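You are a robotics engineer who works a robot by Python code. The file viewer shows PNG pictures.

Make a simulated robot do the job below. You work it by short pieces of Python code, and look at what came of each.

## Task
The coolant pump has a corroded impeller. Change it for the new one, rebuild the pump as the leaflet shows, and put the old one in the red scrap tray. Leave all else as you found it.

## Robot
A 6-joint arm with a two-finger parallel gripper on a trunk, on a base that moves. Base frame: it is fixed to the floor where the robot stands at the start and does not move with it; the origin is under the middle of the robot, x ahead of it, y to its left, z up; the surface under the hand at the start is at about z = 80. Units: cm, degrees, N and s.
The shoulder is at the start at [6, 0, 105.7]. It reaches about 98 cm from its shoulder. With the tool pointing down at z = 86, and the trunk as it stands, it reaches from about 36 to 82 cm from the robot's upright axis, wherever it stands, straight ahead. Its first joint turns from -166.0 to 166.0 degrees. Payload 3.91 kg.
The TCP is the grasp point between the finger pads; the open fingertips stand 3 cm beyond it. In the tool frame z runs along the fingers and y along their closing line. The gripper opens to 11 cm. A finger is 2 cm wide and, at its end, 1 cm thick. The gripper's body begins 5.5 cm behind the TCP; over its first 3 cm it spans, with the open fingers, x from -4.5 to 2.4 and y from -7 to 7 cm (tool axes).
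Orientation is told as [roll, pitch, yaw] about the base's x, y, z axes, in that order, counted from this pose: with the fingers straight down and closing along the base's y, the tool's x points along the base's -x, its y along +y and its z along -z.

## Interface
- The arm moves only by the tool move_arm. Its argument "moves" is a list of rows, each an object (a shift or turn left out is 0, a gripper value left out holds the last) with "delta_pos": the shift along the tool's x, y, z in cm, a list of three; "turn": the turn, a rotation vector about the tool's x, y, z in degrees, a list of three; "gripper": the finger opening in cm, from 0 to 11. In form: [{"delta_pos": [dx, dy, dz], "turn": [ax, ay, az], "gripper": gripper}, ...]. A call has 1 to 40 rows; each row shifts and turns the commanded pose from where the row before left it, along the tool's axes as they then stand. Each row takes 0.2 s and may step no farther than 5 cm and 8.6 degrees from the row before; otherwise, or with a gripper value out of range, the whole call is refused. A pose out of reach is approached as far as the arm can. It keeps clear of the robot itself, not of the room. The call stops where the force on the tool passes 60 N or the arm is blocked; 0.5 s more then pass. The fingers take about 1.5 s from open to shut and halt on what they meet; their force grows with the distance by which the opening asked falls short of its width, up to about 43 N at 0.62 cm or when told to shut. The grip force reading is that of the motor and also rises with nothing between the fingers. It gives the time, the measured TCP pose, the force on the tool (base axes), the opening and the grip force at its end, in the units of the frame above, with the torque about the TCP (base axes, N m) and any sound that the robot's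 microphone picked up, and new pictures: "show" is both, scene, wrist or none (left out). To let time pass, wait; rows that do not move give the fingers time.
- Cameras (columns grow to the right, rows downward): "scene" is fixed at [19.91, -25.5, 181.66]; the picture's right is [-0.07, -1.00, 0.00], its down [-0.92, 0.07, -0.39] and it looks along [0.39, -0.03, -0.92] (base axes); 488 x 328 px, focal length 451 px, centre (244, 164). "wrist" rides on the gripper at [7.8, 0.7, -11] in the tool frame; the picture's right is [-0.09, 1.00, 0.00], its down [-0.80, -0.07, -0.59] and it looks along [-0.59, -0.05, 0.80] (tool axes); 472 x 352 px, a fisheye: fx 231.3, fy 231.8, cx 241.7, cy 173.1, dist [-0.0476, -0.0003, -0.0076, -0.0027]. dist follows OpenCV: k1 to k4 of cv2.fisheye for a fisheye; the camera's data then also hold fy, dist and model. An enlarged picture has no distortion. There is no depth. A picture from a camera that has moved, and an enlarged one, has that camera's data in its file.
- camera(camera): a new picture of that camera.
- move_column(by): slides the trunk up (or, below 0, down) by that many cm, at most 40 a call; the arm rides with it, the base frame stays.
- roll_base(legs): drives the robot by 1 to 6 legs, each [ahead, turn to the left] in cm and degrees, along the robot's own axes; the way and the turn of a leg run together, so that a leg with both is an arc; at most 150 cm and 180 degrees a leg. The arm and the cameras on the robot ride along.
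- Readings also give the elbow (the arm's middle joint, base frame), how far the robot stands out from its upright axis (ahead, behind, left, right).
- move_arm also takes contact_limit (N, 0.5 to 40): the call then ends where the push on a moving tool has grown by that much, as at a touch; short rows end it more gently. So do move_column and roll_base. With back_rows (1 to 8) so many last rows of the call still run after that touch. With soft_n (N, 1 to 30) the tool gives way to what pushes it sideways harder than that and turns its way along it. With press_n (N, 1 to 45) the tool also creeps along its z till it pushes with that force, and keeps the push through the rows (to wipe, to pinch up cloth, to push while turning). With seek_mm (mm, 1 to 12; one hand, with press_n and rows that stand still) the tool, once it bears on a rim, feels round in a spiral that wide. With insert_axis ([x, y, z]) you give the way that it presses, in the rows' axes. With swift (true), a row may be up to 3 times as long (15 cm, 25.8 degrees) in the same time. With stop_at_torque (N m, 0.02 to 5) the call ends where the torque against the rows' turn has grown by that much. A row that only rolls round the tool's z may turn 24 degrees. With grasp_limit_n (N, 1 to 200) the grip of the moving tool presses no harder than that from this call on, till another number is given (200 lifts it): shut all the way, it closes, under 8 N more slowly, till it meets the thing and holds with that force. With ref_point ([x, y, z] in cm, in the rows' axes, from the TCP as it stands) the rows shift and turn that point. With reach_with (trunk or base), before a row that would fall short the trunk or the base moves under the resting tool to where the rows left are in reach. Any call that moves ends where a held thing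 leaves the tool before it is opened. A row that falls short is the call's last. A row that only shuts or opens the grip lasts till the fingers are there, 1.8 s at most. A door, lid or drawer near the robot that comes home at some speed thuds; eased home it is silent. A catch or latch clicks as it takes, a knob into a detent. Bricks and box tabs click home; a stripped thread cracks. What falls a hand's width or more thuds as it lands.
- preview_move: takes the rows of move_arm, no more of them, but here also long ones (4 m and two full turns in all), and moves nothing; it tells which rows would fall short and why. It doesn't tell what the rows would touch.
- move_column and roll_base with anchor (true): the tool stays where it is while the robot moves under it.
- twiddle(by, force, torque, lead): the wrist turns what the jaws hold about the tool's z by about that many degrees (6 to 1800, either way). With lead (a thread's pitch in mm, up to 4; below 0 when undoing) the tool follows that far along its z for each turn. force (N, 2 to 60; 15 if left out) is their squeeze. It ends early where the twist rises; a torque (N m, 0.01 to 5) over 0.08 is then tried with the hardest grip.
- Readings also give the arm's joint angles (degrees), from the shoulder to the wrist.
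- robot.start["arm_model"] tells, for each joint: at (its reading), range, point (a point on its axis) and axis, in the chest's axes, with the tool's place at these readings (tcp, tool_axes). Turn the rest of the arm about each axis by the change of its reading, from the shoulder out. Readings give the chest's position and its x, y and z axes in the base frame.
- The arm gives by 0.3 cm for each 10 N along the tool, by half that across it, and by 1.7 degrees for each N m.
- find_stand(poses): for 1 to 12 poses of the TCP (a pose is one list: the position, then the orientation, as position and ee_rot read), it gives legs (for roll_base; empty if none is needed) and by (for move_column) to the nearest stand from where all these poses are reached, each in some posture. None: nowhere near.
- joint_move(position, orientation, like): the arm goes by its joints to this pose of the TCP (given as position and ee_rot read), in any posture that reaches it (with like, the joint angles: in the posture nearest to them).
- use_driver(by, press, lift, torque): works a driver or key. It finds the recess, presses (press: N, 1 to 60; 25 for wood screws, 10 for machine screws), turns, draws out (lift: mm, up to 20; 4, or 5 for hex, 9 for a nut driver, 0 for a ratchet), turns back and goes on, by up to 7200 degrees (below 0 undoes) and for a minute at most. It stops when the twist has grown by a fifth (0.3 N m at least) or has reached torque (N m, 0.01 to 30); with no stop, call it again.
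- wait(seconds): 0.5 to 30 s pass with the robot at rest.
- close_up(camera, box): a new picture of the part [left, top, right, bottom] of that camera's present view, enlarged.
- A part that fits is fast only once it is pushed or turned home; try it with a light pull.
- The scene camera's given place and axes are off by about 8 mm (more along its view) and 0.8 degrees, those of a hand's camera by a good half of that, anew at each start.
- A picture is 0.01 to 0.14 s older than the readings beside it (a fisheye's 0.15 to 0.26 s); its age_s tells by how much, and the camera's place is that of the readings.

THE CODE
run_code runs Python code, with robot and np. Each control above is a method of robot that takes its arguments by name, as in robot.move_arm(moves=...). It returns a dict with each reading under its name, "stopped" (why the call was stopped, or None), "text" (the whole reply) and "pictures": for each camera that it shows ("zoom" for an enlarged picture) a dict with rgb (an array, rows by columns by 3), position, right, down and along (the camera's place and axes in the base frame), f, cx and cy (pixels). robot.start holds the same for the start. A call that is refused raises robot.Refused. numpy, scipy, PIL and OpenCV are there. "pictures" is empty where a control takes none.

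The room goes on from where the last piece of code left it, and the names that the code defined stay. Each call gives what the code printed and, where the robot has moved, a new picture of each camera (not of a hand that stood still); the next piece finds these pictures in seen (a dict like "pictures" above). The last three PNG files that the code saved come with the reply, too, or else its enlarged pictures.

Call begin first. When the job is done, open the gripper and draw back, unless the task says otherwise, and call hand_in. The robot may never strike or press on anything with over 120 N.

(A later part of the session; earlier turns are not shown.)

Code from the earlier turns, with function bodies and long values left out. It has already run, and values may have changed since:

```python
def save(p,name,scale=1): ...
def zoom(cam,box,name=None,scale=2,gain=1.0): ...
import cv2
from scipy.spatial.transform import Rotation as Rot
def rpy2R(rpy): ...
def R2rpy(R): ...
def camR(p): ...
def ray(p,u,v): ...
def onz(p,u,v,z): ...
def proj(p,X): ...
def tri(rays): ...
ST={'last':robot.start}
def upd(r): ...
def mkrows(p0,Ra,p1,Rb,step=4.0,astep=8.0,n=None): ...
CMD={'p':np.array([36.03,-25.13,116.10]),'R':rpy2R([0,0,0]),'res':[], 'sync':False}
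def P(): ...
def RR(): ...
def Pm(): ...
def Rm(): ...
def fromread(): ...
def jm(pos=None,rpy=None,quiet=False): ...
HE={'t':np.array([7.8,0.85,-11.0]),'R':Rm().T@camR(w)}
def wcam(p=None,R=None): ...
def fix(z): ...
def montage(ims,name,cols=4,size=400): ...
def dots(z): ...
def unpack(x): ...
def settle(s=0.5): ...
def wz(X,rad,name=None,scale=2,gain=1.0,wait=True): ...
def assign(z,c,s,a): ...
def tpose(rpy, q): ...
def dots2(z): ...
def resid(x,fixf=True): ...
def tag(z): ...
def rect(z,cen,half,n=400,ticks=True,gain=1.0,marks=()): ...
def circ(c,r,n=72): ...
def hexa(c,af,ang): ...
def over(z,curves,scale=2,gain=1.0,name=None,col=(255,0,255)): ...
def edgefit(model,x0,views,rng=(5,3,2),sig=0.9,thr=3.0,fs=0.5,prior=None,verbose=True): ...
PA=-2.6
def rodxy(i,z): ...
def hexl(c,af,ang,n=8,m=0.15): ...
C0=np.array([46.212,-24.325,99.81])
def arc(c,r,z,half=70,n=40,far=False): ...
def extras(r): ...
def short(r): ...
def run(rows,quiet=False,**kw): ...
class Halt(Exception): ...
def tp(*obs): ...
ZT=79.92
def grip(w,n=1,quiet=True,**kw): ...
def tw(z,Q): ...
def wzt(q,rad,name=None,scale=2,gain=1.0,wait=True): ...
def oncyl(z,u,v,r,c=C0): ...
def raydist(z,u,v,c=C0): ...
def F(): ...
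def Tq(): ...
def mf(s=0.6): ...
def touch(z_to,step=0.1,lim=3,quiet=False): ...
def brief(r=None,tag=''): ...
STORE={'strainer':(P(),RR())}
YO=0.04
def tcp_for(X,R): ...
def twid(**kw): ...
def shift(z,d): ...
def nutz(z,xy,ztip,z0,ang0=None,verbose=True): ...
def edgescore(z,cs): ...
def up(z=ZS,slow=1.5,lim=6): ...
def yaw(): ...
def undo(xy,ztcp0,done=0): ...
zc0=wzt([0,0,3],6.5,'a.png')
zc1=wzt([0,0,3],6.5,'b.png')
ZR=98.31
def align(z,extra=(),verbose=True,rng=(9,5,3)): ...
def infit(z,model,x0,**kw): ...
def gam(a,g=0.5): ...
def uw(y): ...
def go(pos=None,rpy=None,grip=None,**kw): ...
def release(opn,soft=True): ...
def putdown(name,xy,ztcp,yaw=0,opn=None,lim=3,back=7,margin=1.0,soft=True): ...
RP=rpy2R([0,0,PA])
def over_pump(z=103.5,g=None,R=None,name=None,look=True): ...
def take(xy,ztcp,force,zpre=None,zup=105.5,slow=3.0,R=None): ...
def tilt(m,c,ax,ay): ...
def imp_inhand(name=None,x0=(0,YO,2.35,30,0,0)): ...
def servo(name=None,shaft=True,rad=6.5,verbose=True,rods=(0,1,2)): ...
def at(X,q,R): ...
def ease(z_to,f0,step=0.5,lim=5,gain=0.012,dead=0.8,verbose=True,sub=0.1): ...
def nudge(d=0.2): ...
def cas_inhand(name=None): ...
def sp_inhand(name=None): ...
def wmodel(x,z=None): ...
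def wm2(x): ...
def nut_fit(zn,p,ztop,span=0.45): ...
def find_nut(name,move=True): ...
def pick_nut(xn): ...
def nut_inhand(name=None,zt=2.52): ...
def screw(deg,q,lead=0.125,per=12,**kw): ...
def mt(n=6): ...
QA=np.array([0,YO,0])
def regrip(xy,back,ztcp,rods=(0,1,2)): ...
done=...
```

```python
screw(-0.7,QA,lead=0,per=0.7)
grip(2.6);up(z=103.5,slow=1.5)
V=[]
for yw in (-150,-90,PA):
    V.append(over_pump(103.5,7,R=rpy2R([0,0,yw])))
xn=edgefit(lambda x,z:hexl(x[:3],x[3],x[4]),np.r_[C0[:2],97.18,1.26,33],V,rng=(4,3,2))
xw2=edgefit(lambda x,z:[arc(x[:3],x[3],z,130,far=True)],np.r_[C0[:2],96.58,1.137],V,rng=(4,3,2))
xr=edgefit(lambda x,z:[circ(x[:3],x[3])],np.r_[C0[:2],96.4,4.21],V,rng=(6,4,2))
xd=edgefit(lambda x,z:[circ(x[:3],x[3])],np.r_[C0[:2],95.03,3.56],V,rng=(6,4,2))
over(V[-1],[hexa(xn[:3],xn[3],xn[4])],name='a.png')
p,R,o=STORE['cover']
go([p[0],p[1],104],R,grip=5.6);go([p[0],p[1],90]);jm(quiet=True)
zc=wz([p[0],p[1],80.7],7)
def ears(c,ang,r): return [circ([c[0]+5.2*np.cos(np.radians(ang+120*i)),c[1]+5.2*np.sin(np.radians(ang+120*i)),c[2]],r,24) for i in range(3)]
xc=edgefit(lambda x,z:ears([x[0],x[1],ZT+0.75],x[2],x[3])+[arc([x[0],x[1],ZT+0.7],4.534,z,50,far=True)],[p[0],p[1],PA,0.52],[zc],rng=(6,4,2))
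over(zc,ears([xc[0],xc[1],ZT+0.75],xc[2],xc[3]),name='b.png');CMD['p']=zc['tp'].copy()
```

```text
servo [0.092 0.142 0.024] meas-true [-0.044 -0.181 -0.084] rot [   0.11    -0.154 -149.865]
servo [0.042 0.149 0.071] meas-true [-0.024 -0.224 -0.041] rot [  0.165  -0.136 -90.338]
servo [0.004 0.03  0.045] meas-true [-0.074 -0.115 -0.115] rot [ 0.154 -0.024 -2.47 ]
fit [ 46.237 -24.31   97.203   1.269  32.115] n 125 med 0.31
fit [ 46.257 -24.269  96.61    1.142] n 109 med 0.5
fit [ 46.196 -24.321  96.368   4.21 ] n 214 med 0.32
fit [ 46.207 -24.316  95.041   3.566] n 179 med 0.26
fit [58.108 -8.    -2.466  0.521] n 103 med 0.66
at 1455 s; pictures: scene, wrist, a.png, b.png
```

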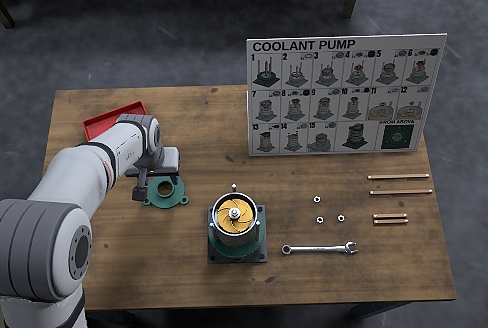

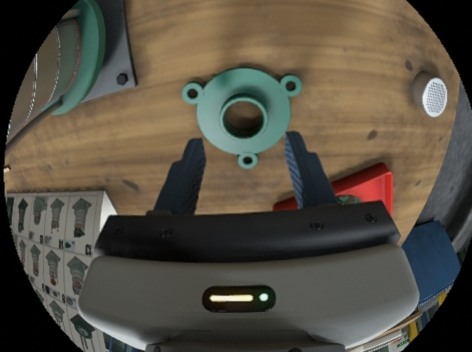

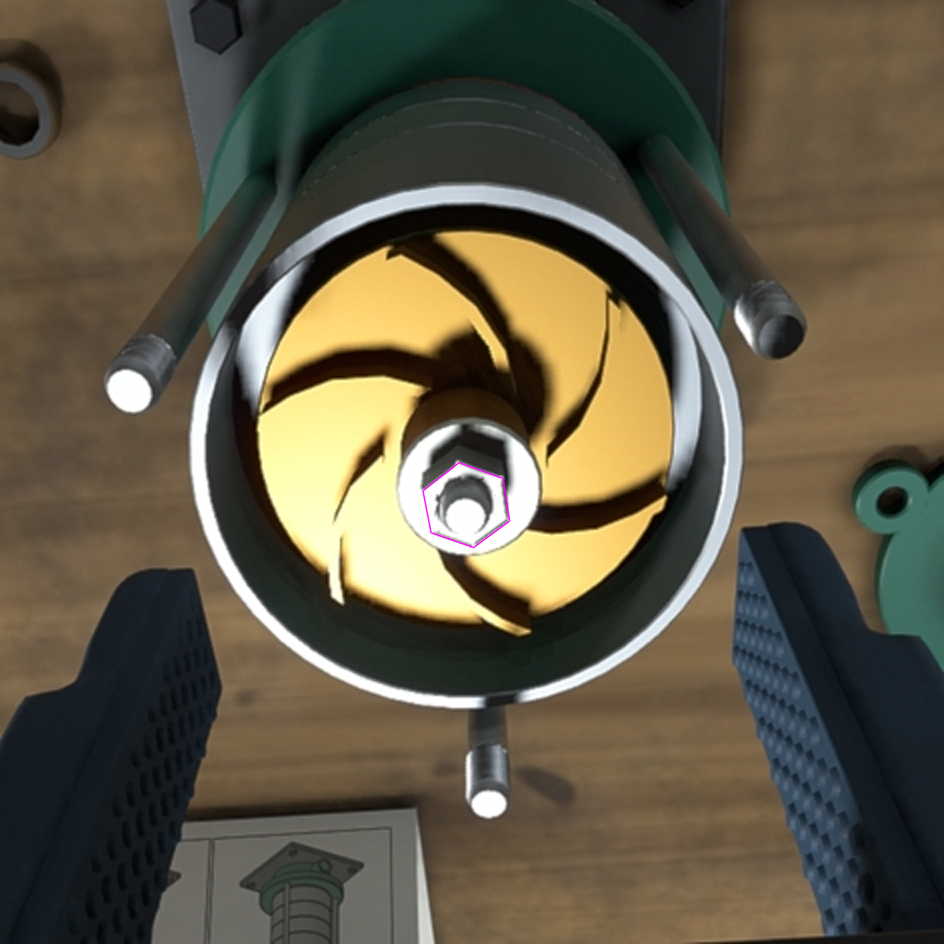

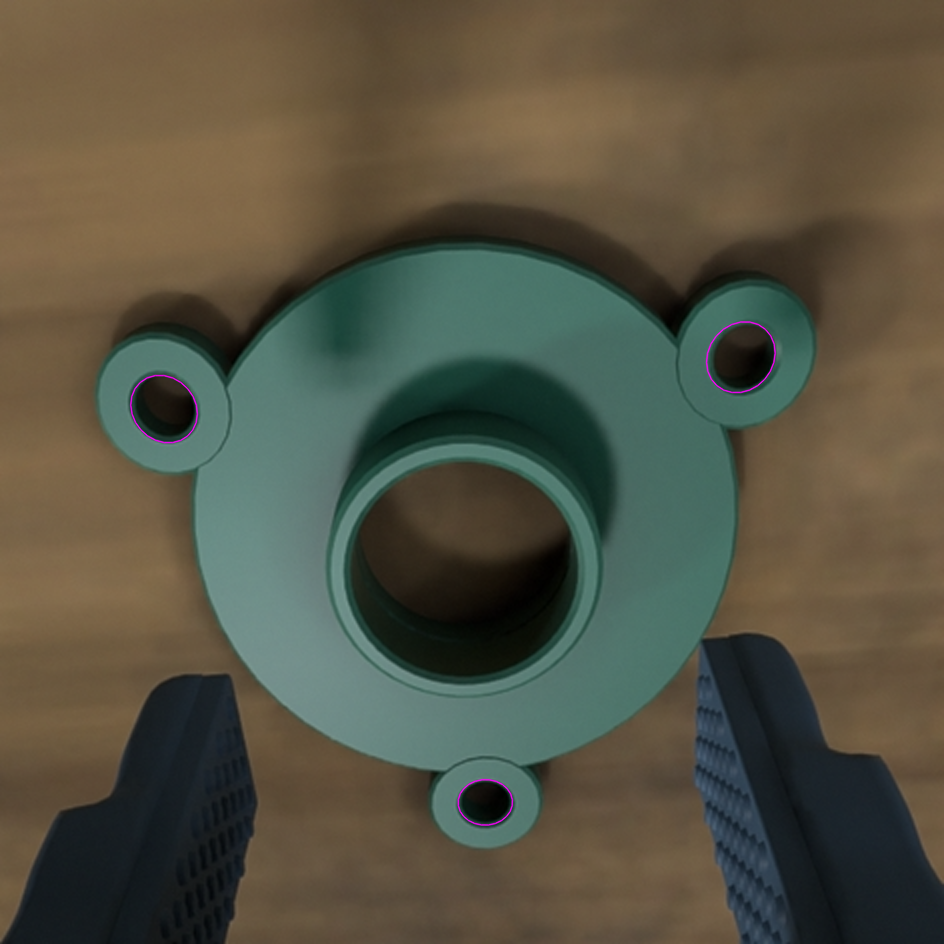

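```python
take(xc,83.88,200,zpre=86.5,slow=1.0,zup=106,R=rpy2R([0,0,xc[2]]))
zc=wzt([0,0,3.2],7)
def cm(x):
    c=np.array(x[:3]);cs=ears(c,180+x[3],0.52)+ears(c,180+x[3],1.079)
    return [tilt(m,c,x[4],x[5]) for m in cs]
xi=infit(zc,cm,[0,YO,3.2,0,0,0],rng=(6,4,2),prior=[1,1,.1,2,1,1])
over(zc,[tw(zc,m) for m in cm(xi)],name='a.png')
Rc=RP@Rot.from_rotvec([0,0,-xi[3]],degrees=True).as_matrix();print(R2rpy(Rc))
qb=np.array([xi[0],xi[1],xi[2]+0.74])
go(at([C0[0],C0[1],102],qb,Rc),Rc);go(at([C0[0],C0[1],100.8],qb,Rc));jm()
z=servo('b.png',shaft=False,rods=(1,2),rad=7.5)
```

```text
gripped t 1461.3 pos [58.13, -8.03, 83.82] rot [0.0, 0.1, -2.6] F [-0.3, 1.7, 1.3] T [0.16, -0.03, 0.01] open 4.34 gf 42.8  {'mean force': [-0.88, 0.19, 1.45]}
lift [-0.09  0.04 -3.68] {'mean force': [-0.09, 0.04, -3.68]}
fit [ 0.177  0.055  3.002  0.363  0.666 -0.006] n 130 med 0.63
[ 0.     0.    -2.237]
 t 1468.4 pos [46.34, -24.34, 104.44] rot [0.2, 0.1, -2.1] F [0.9, -0.3, -3.8] T [0.0, -0.03, 0.02] open 4.35 gf 42.9  
servo [ 0.039  0.002 -0.019] meas-true [-0.075  0.035 -0.063] rot [ 0.307 -0.008 -2.149]
at 1469 s; pictures: scene, wrist, a.png, b.png
```

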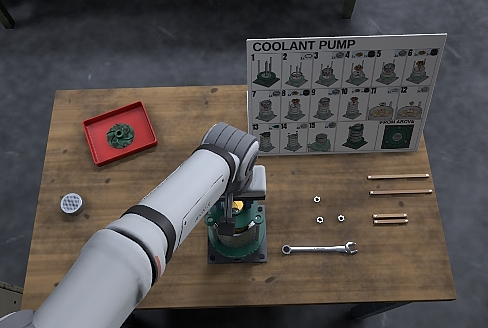

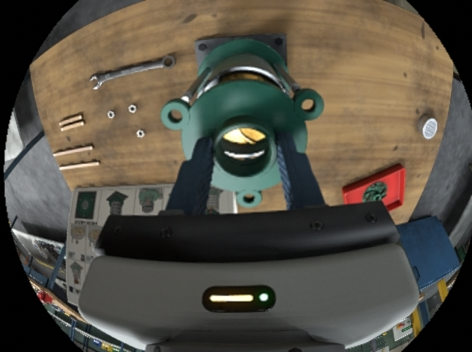

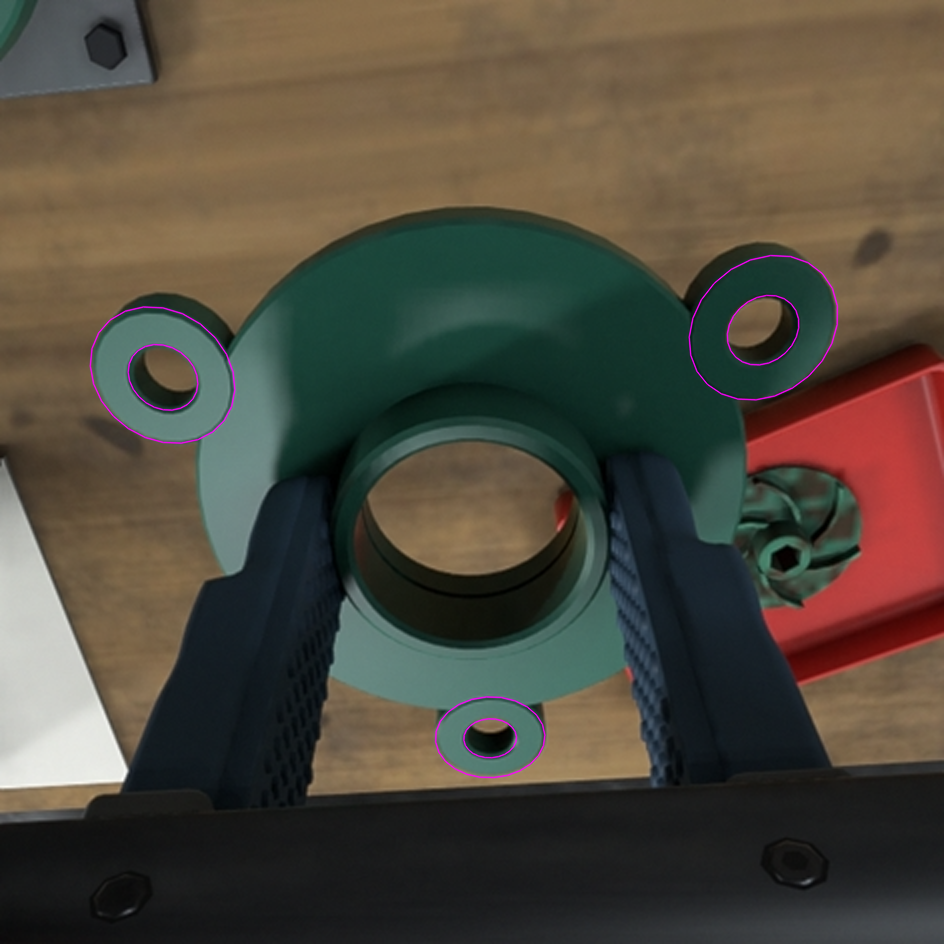

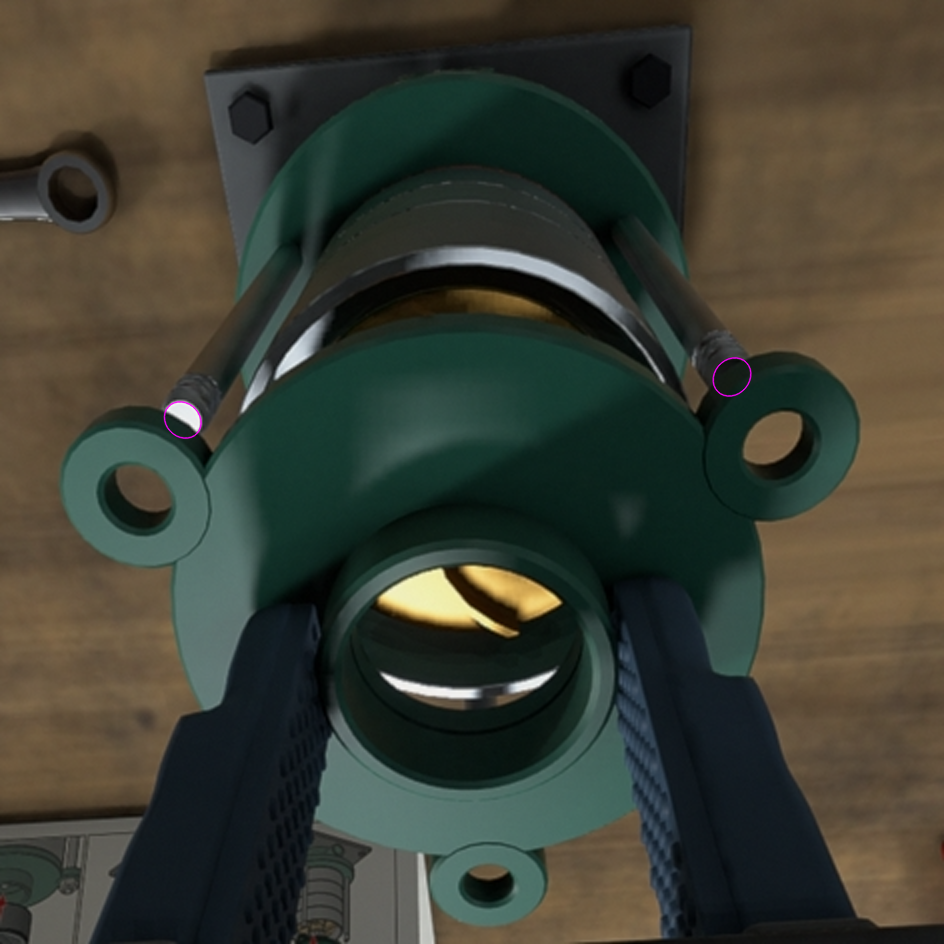

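```python
def ears2(c,ang,r,Rb): return [circ([c[0]+Rb*np.cos(np.radians(ang+120*i)),c[1]+Rb*np.sin(np.radians(ang+120*i)),c[2]],r,36) for i in range(3)]
def cm2(x):
    c=np.array(x[:3]);return ears2(c,180+x[3],x[5],x[4])+[circ(c+[0,0,-x[7]],x[6],48)]
for zz_ in (zc1,zc):
    x=infit(zz_,cm2,[0,YO,3.17,0,5.25,0.54,1.87,1.2],rng=(6,4,2),prior=[1,1,.02,2,1,1,1,1])
    x2=infit(zz_,cm,[0,YO,3.2,0,0,0],rng=(6,4,2),prior=[1,1,.1,2,1,1])
montage([over(zz_,[tw(zz_,m) for m in cm2(x)]) for zz_ in (zc1,zc)],'a.png',2,800)
print(zc0['tp'],R2rpy(zc0['tR']))
```

```text
fit [-0.05   0.035  3.17  -0.034  5.208  0.546  1.879  1.395] n 145 med 0.33
fit [0.004 0.043 3.134 0.197 0.783 0.21 ] n 121 med 0.53
fit [0.052 0.04  3.17  0.147 5.257 0.549 1.884 1.424] n 140 med 0.25
fit [ 0.177  0.055  3.002  0.363  0.666 -0.006] n 130 med 0.63
[ 46.227 -24.365 100.345] [ 0.1   -0.172 -2.768]
at 1469 s; pictures: a.png
```

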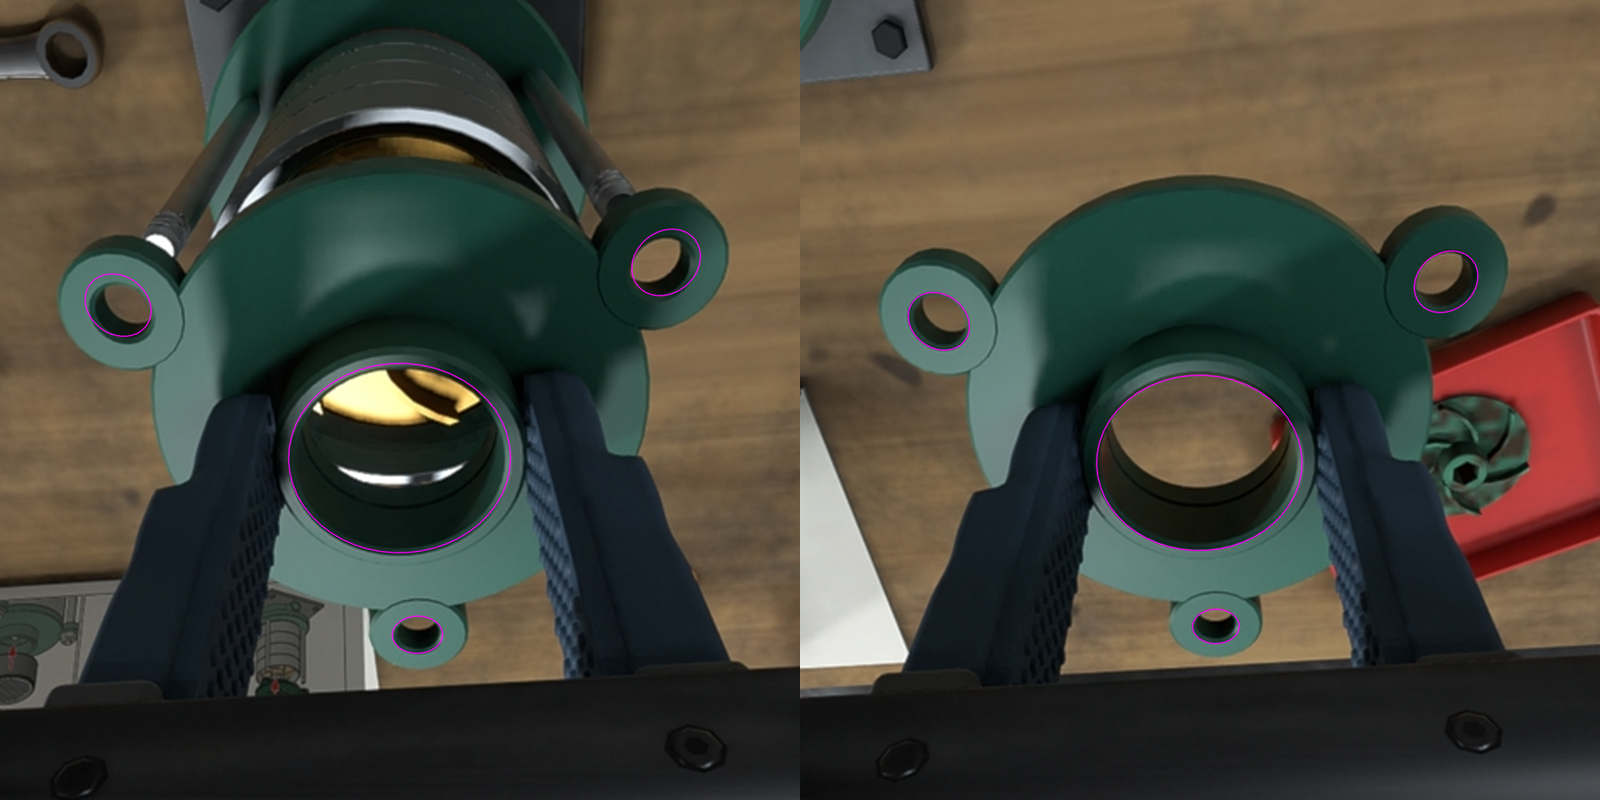

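```python
qb=np.array([0.12,0.04,3.08+0.74])
Rc=RP@Rot.from_rotvec([0,0,-0.2],degrees=True).as_matrix()
go(at([C0[0],C0[1],98.6],qb,Rc),Rc)
f0=mf(1.0);print(f0)
hit=ease(96.75+qb[2],f0,step=0.5,lim=5)
z=servo('a.png',shaft=False,rad=7.5)
assert not hit
hit=touch(96.0+qb[2],step=0.06,lim=6);print(hit,mf()-f0)
z=servo(shaft=False,rad=7.5);print('bottom',P()+RR()@qb)
```

```text
[-0.19 -0.09 -4.2 ]
  z 101.92 meas [ 46.27 -24.47 101.91] dF [0.35 0.06 0.24] 
  z 101.42 meas [ 46.32 -24.4  101.4 ] dF [ 0.4  -0.14 -0.06] 
  z 100.92 meas [ 46.44 -24.44 101.  ] dF [ 0.47 -0.06  0.22] 
  z 100.57 meas [ 46.26 -24.35 100.61] dF [ 0.26 -0.14 -0.18] 
servo [-0.005  0.026  0.05 ] meas-true [-0.065 -0.006 -0.01 ] rot [ 0.22  -0.034 -2.294]
 t 1481.6 pos [46.38, -24.36, 100.35] rot [0.0, 0.1, -2.4] F [-0.2, -0.5, -2.4] T [-0.05, 0.09, -0.05] open 4.35 gf 43.0 STOP: stopped in row 11: the force on the tool changed by as much as was asked; the commanded po 
True [-0.32 -0.2   1.69]
servo [-0.006 -0.024 -0.083] meas-true [ 0.071 -0.002  0.083] rot [ 0.053  0.008 -2.269]
bottom [ 46.201 -24.323  96.447]
at 1483 s; pictures: scene, wrist, a.png
```

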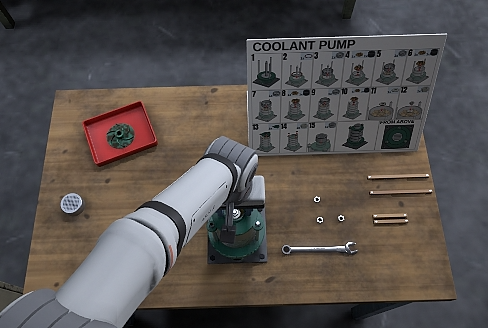

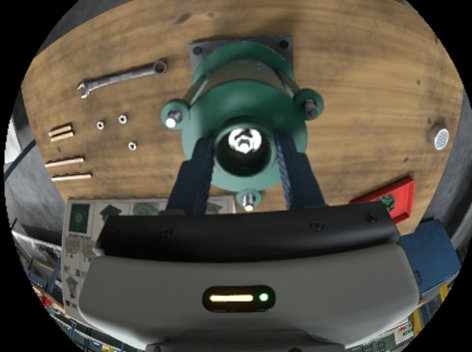

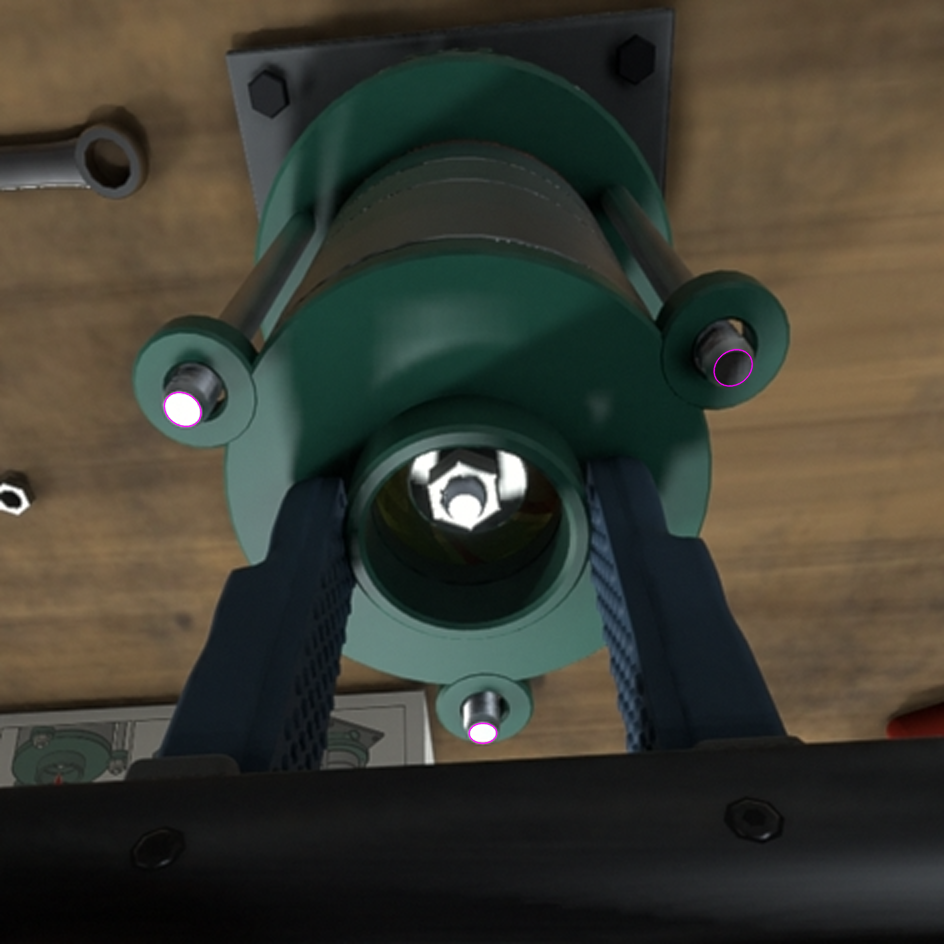

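```python
nudge(0.3)
go(P()+[0,0,-0.08])
release(5.5,soft=False);up(z=103.5,slow=1.5)
V=[]
for yw in (PA,-90,PA+60):
    V.append(over_pump(104.5,7,R=rpy2R([0,0,yw])))
print('cover');edgefit(lambda x,z:[arc(x[:3],x[3],z,110,far=True)],np.r_[C0[:2],97.08,4.534],V,rng=(5,3,2))
for i in range(3): edgefit(lambda x,z:[arc([x[0],x[1],x[2]],1.079,z,100,20,far=True)],rodxy(i,97.13),V,rng=(4,3,2));print(rodxy(i,97.13))
montage([z['rgb'] for z in V],'c.png',3,520)
xn=find_nut('nut0');qn=pick_nut(xn);print(qn)
```

```text
nudge [-0.43 -1.34  2.7 ] [ 46.39 -24.33 100.34] {'mean force': [-0.43, -1.34, 2.7]}
servo [-0.004  0.028  0.042] meas-true [-0.017 -0.003 -0.162] rot [ 0.127  0.057 -2.762]
servo [0.019 0.068 0.051] meas-true [-0.001 -0.093 -0.171] rot [ -0.064   0.11  -90.008]
servo [ 0.117 -0.03   0.057] meas-true [-0.132  0.107 -0.077] rot [ 0.131  0.157 57.338]
cover
fit [ 46.187 -24.284  97.125   4.545] n 106 med 0.24
fit [ 51.403 -24.501  97.144] n 48 med 0.31
[ 51.407 -24.561  97.13 ]
fit [ 43.771 -19.667  97.189] n 48 med 0.3
[ 43.819 -19.708  97.13 ]
fit [ 43.41  -28.711  97.145] n 60 med 0.47
[ 43.41  -28.706  97.13 ]
fit [ 48.043 -44.021  29.643] n 40 med 0.35
 t 1510.9 pos [48.11, -44.09, 83.02] rot [0.0, -0.1, -0.4] F [0.4, 0.1, 1.1] T [0.0, 0.04, 0.0] open 2.35 gf 0.1 STOP: stopped in row 23: the force on the tool changed by as much as was asked; the commanded po 
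gripped t 1513.5 pos [48.12, -44.07, 83.21] rot [0.0, -0.1, -0.4] F [0.0, -0.4, 0.8] T [-0.02, -0.01, 0.01] open 1.19 gf 43.2  {'mean force': [0.05, 0.28, 0.82]}
fit [-0.019] n 12 med 0.95
[-0.019  0.04   3.17 ]
at 1516 s; pictures: scene, wrist, c.png, a.png, b.png
```

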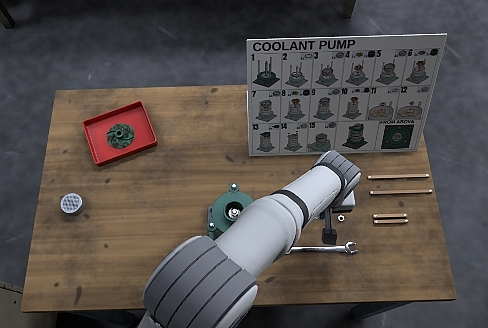

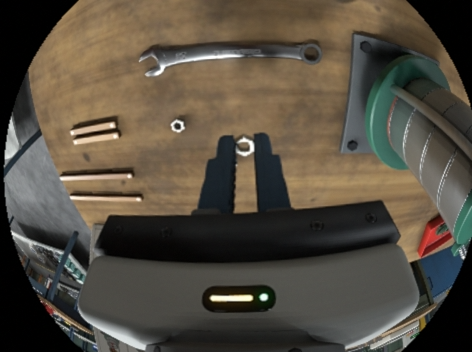

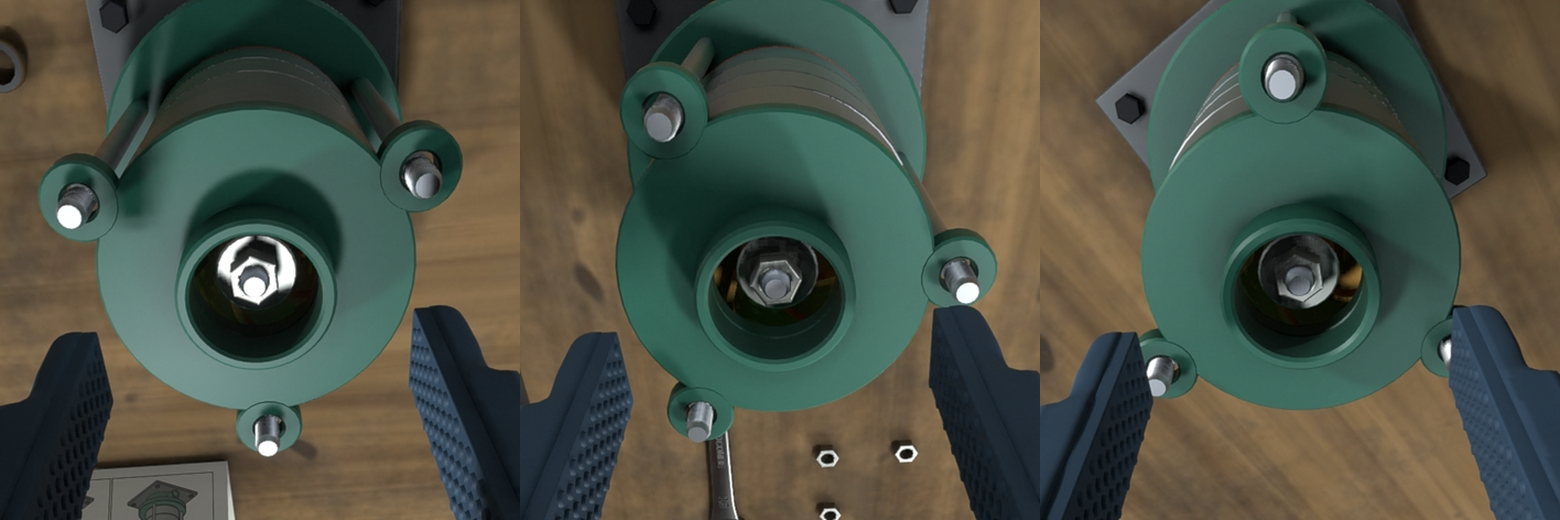

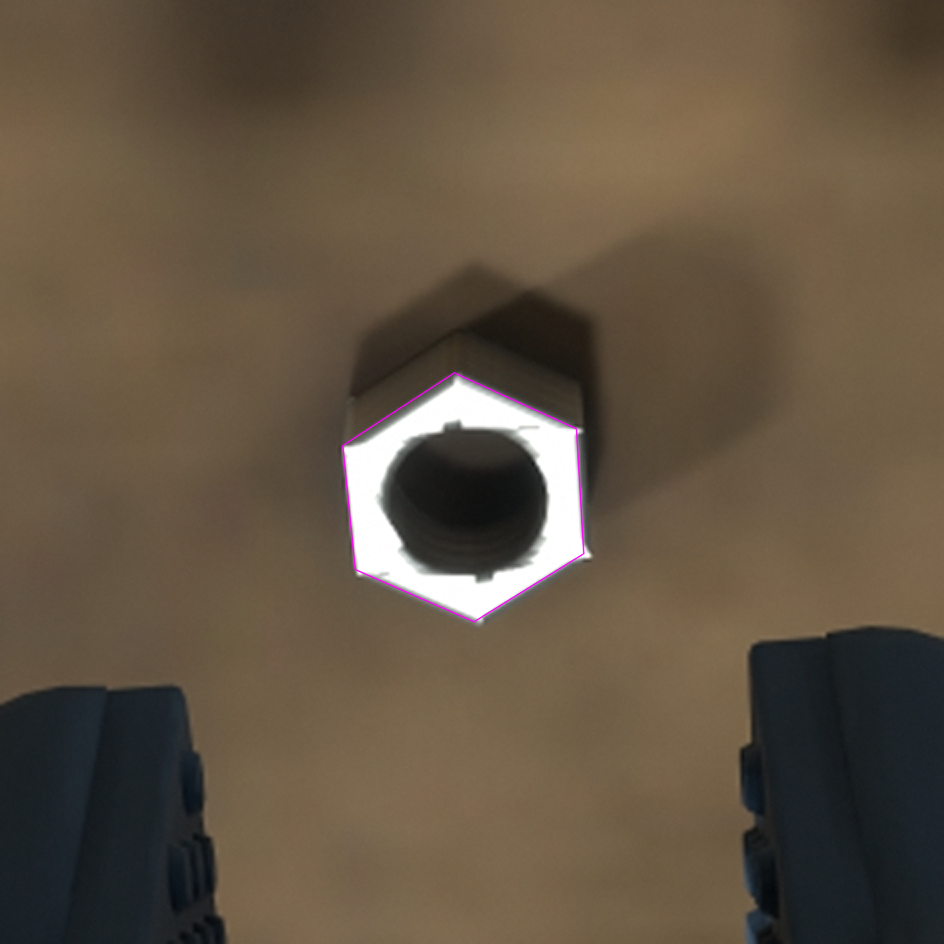

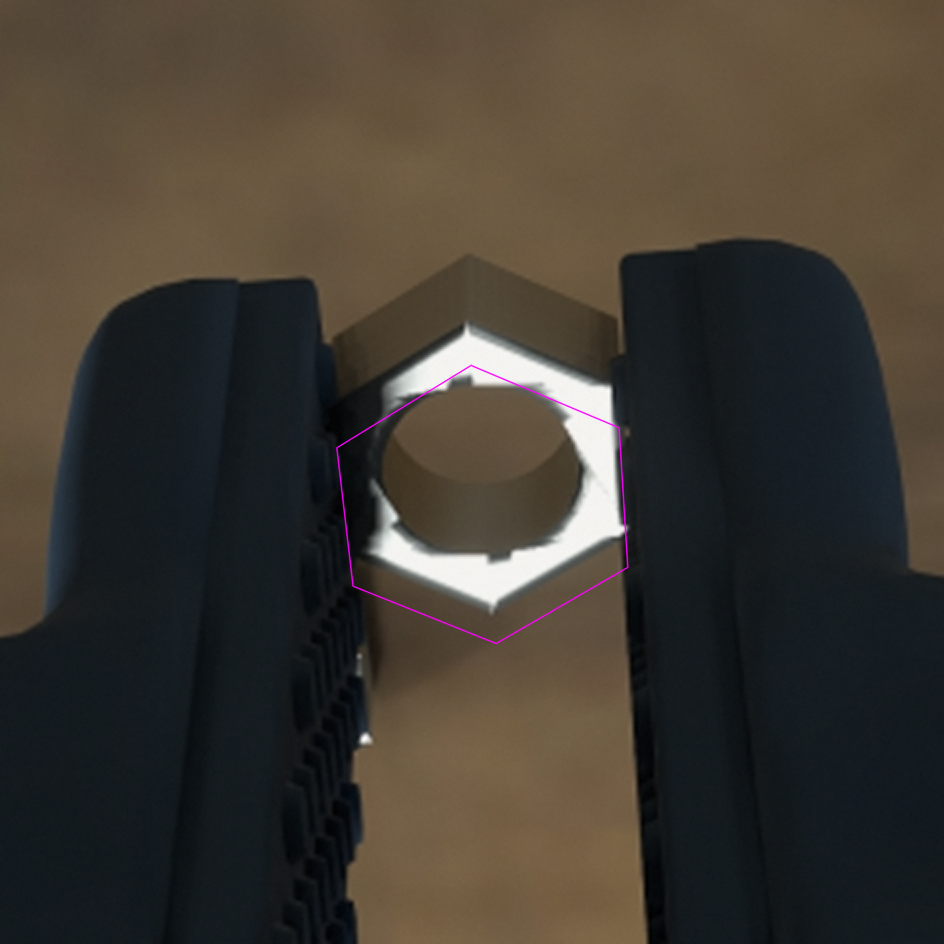

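```python
def nut_inhand(name=None,zt=2.53):
    z=wzt([0,0,2.7],1.6)
    def model(x,af=1.25): return [h for h in hexl([x[0],YO,zt],af,30,n=10) if abs(h[:,0].mean()-x[0])>0.2]
    g=cv2.GaussianBlur(cv2.cvtColor(z['rgb'],cv2.COLOR_RGB2GRAY).astype(np.float32),(0,0),1.5);best=[]
    for x in np.arange(-0.4,0.41,0.02):
        v=[]
        for af in (1.15,1.35):
            uv=(proj(z,tw(z,np.vstack(model([x],af))))-.5).astype(np.float32);v.append(cv2.remap(g,uv[None,:,0],uv[None,:,1],cv2.INTER_LINEAR)[0])
        d=v[0]-v[1];best.append((np.mean(np.sign(d)*np.sqrt(np.abs(d))),x))
    x=infit(z,model,[max(best)[1]],rng=(6,4,3))
    if name: over(z,[tw(z,hexa([x[0],YO,zt],1.25,30))],name=name)
    return np.array([x[0],YO,zt+0.65])
qn=nut_inhand('a.png');print(qn)
def servo_rod(i,name=None,tip=True,verbose=True):
    """camera fix from the rod tips that are in sight, in a wide view"""
    z=wz([C0[0],C0[1],98.0],8.0)
    pts=[rodxy(j,ZR) for j in range(3) if (j!=i or tip)]
    vis=[]
    for q in pts:
        t=RR().T@(q-P());cam=HE['t'];d=t-cam
        hid=False
        for s in np.linspace(0,0.97,60):   # does the sight line pass through a finger or the body?
            w=cam+d*s;o=ST['last']['opening']/2
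            if (abs(w[0])<1.3 and o-0.3<abs(w[1]-YO)<o+1.9 and w[2]<3.2) or (w[0]<2.9 and abs(w[1])<7.5 and w[2]<-5.0 ): hid=True
        uv=proj(z,q)
        if not hid and 15<uv[0]<z['rgb'].shape[1]-15 and 15<uv[1]<z['rgb'].shape[0]-15: vis.append(q)
    if not vis: print('no rod in sight');return z
    def m(x,z_): return [circ(q-x,0.3,30) for q in vis]
    x=edgefit(m,[0,0,0],[z],rng=(7,4,3),prior=[0.05,0.05,0.05 if len(vis)>1 else 0.003],verbose=False);shift(z,x)
    if name: over(z,m(np.zeros(3),z),name=name)
    d=z['tp']-P()
    if verbose: print('servo',len(vis),d,'meas-true',Pm()-z['tp'])
    if np.linalg.norm(d)>0.35: raise Halt('servo off')
    CMD['p']=z['tp'].copy();return z
def bring_nut(i,qn):
    R1=rpy2R([0,0,PA+120])
    go([P()[0],P()[1],104.5]);go(at(rodxy(i,101.3),qn,RR()));go(at(rodxy(i,101.3),qn,R1),R1);jm(quiet=True)
    z=servo_rod(i,'b.png')
    go(at(rodxy(i,100.2),qn,R1))
    z=servo_rod(i,'c.png')
    go(at(rodxy(i,98.55),qn,R1))
bring_nut(0,qn)
```

```text
fit [0.187] n 28 med 0.27
[0.187 0.04  3.18 ]
servo 2 [0.104 0.048 0.032] meas-true [-0.14  -0.001 -0.112]
servo 2 [-0.02   0.072 -0.01 ] meas-true [-0.216 -0.195 -0.16 ]
at 1525 s; pictures: scene, wrist, a.png, b.png, c.png
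```

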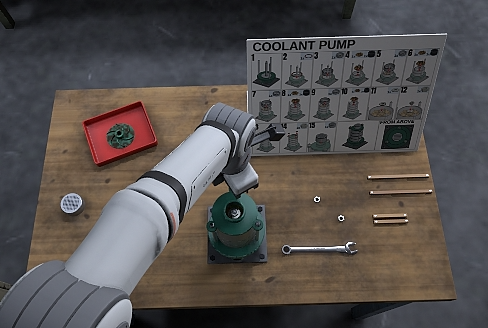

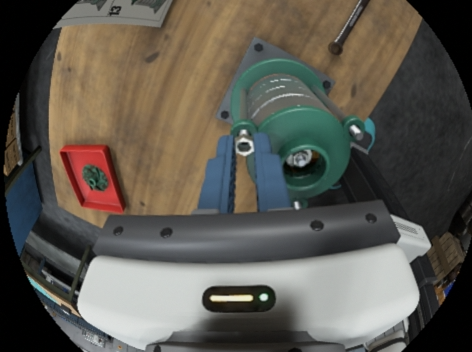

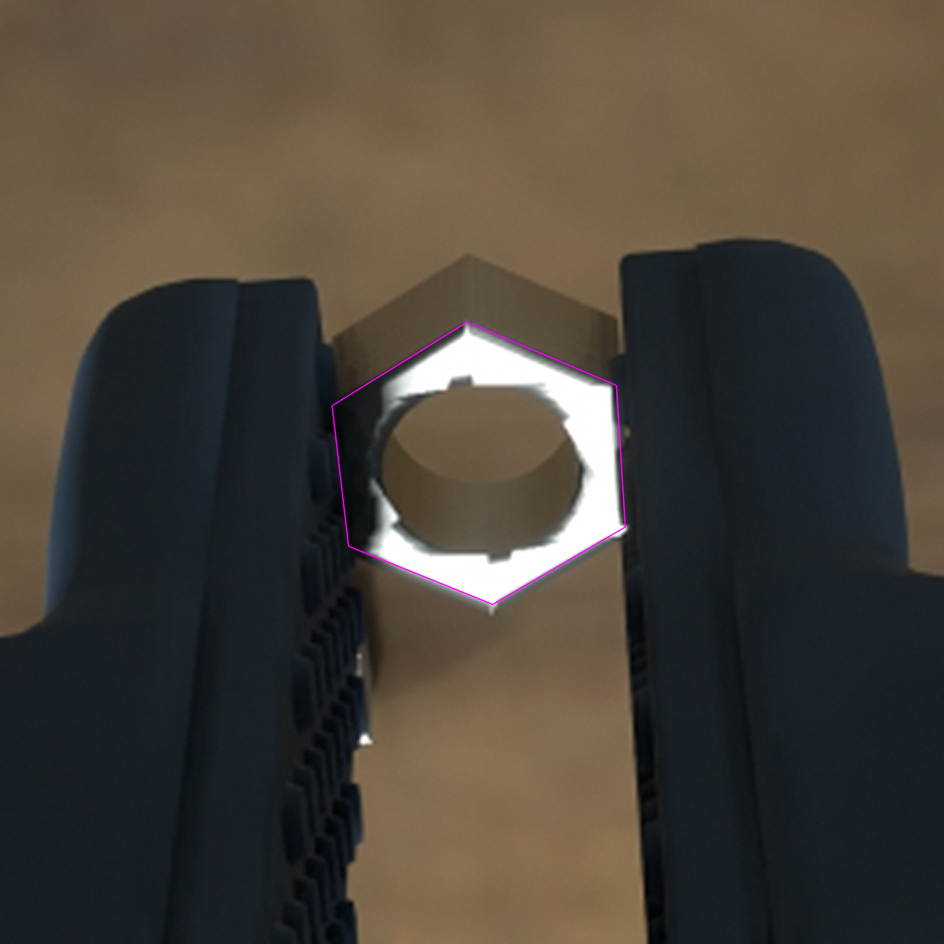

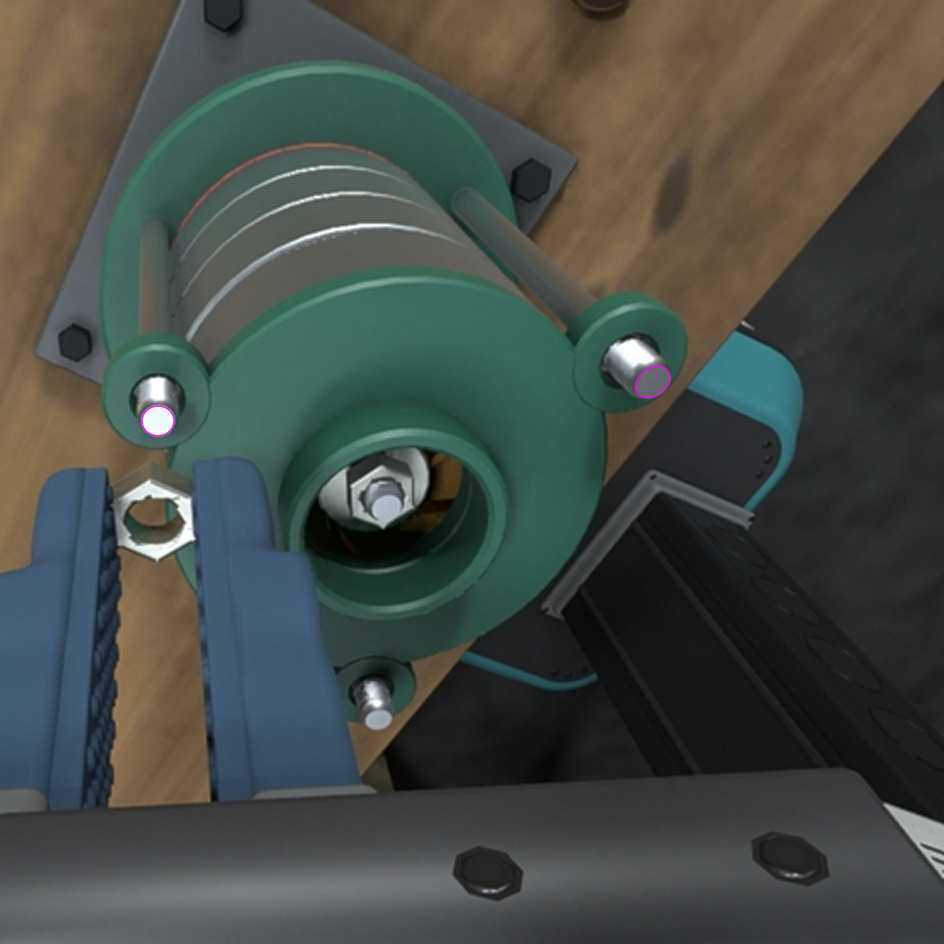

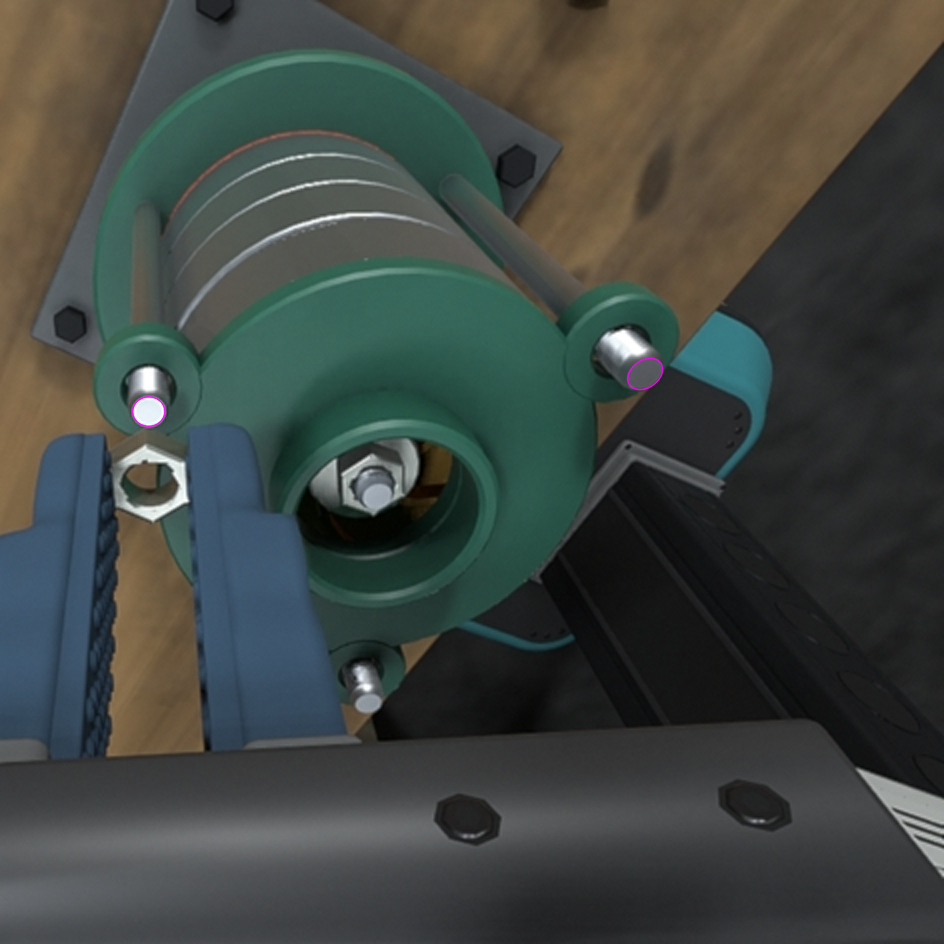

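```python
def start_nut(i,qn):
    f0=mf(1.0)
    hit=touch(97.3+qn[2],step=0.05,lim=3);f=mf()-f0;zb=Pm()[2]-qn[2];print('touch',hit,f,'bottom',zb)
    if not hit or zb>97.9: wzt([0,0,2.7],2.0,'b.png');raise Halt('not on the thread')
    go(P()+np.r_[np.clip(f[:2]*0.012,-.06,.06),-0.12]);print(mf()-f0)
    for k in range(5):
        r=screw(60,qn,stop_at_torque=0.3);f=mf()-f0;print(ST['last']['ee_rot'],Pm(),f,Tq(),ST['last']['opening'],extras(r))
        if r['stopped']: raise Halt('torque')
    p=P();go(p+[0,0,0.28]);f=mf()-f0;print('pull',f,Pm());go(p+[0,0,0.1]);print(mf()-f0)
    wzt([0,0,2.7],2.0,'b.png')
    if f[2]>-2.5: raise Halt('not engaged')
start_nut(0,qn)
```

```text
t 1530.6 pos [51.31, -24.59, 100.79] rot [0.3, 0.0, 117.4] F [-0.7, -0.6, 0.8] T [0.0, 0.01, 0.03] open 1.19 gf 43.2 STOP: stopped in row 19: the force on the tool changed by as much as was asked; the commanded po 
touch True [-0.24 -0.17  0.69] bottom 97.61000000000001
[-0.06 -0.04  3.13]
[0.1, -0.2, 57.2] [ 51.43 -24.56 100.7 ] [0.44 2.58 2.85] [ 0.01 -0.01  0.02] 1.19 {}
[0.2, -0.1, -2.8] [ 51.45 -24.59 100.84] [2.74 2.94 0.71] [ 0.08 -0.02 -0.01] 1.19 {}
[0.2, -0.1, -62.9] [ 51.54 -24.82 100.74] [2.39 0.89 0.78] [ 0.    0.01 -0.01] 1.19 {}
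[0.2, 0.0, -122.7] [ 51.22 -24.83 100.7 ] [ 2.56 -0.29  1.17] [ 0.   -0.04  0.03] 1.19 {}
[0.0, 0.0, 177.5] [ 51.16 -24.75 100.63] [0.14 0.93 0.9 ] [0.02 0.   0.01] 1.19 {}
pull [-1.17  0.1  -7.49] [ 51.16 -24.75 100.64]
[-1.7   0.29 -5.72]
at 1545 s; pictures: scene, wrist, b.png
```

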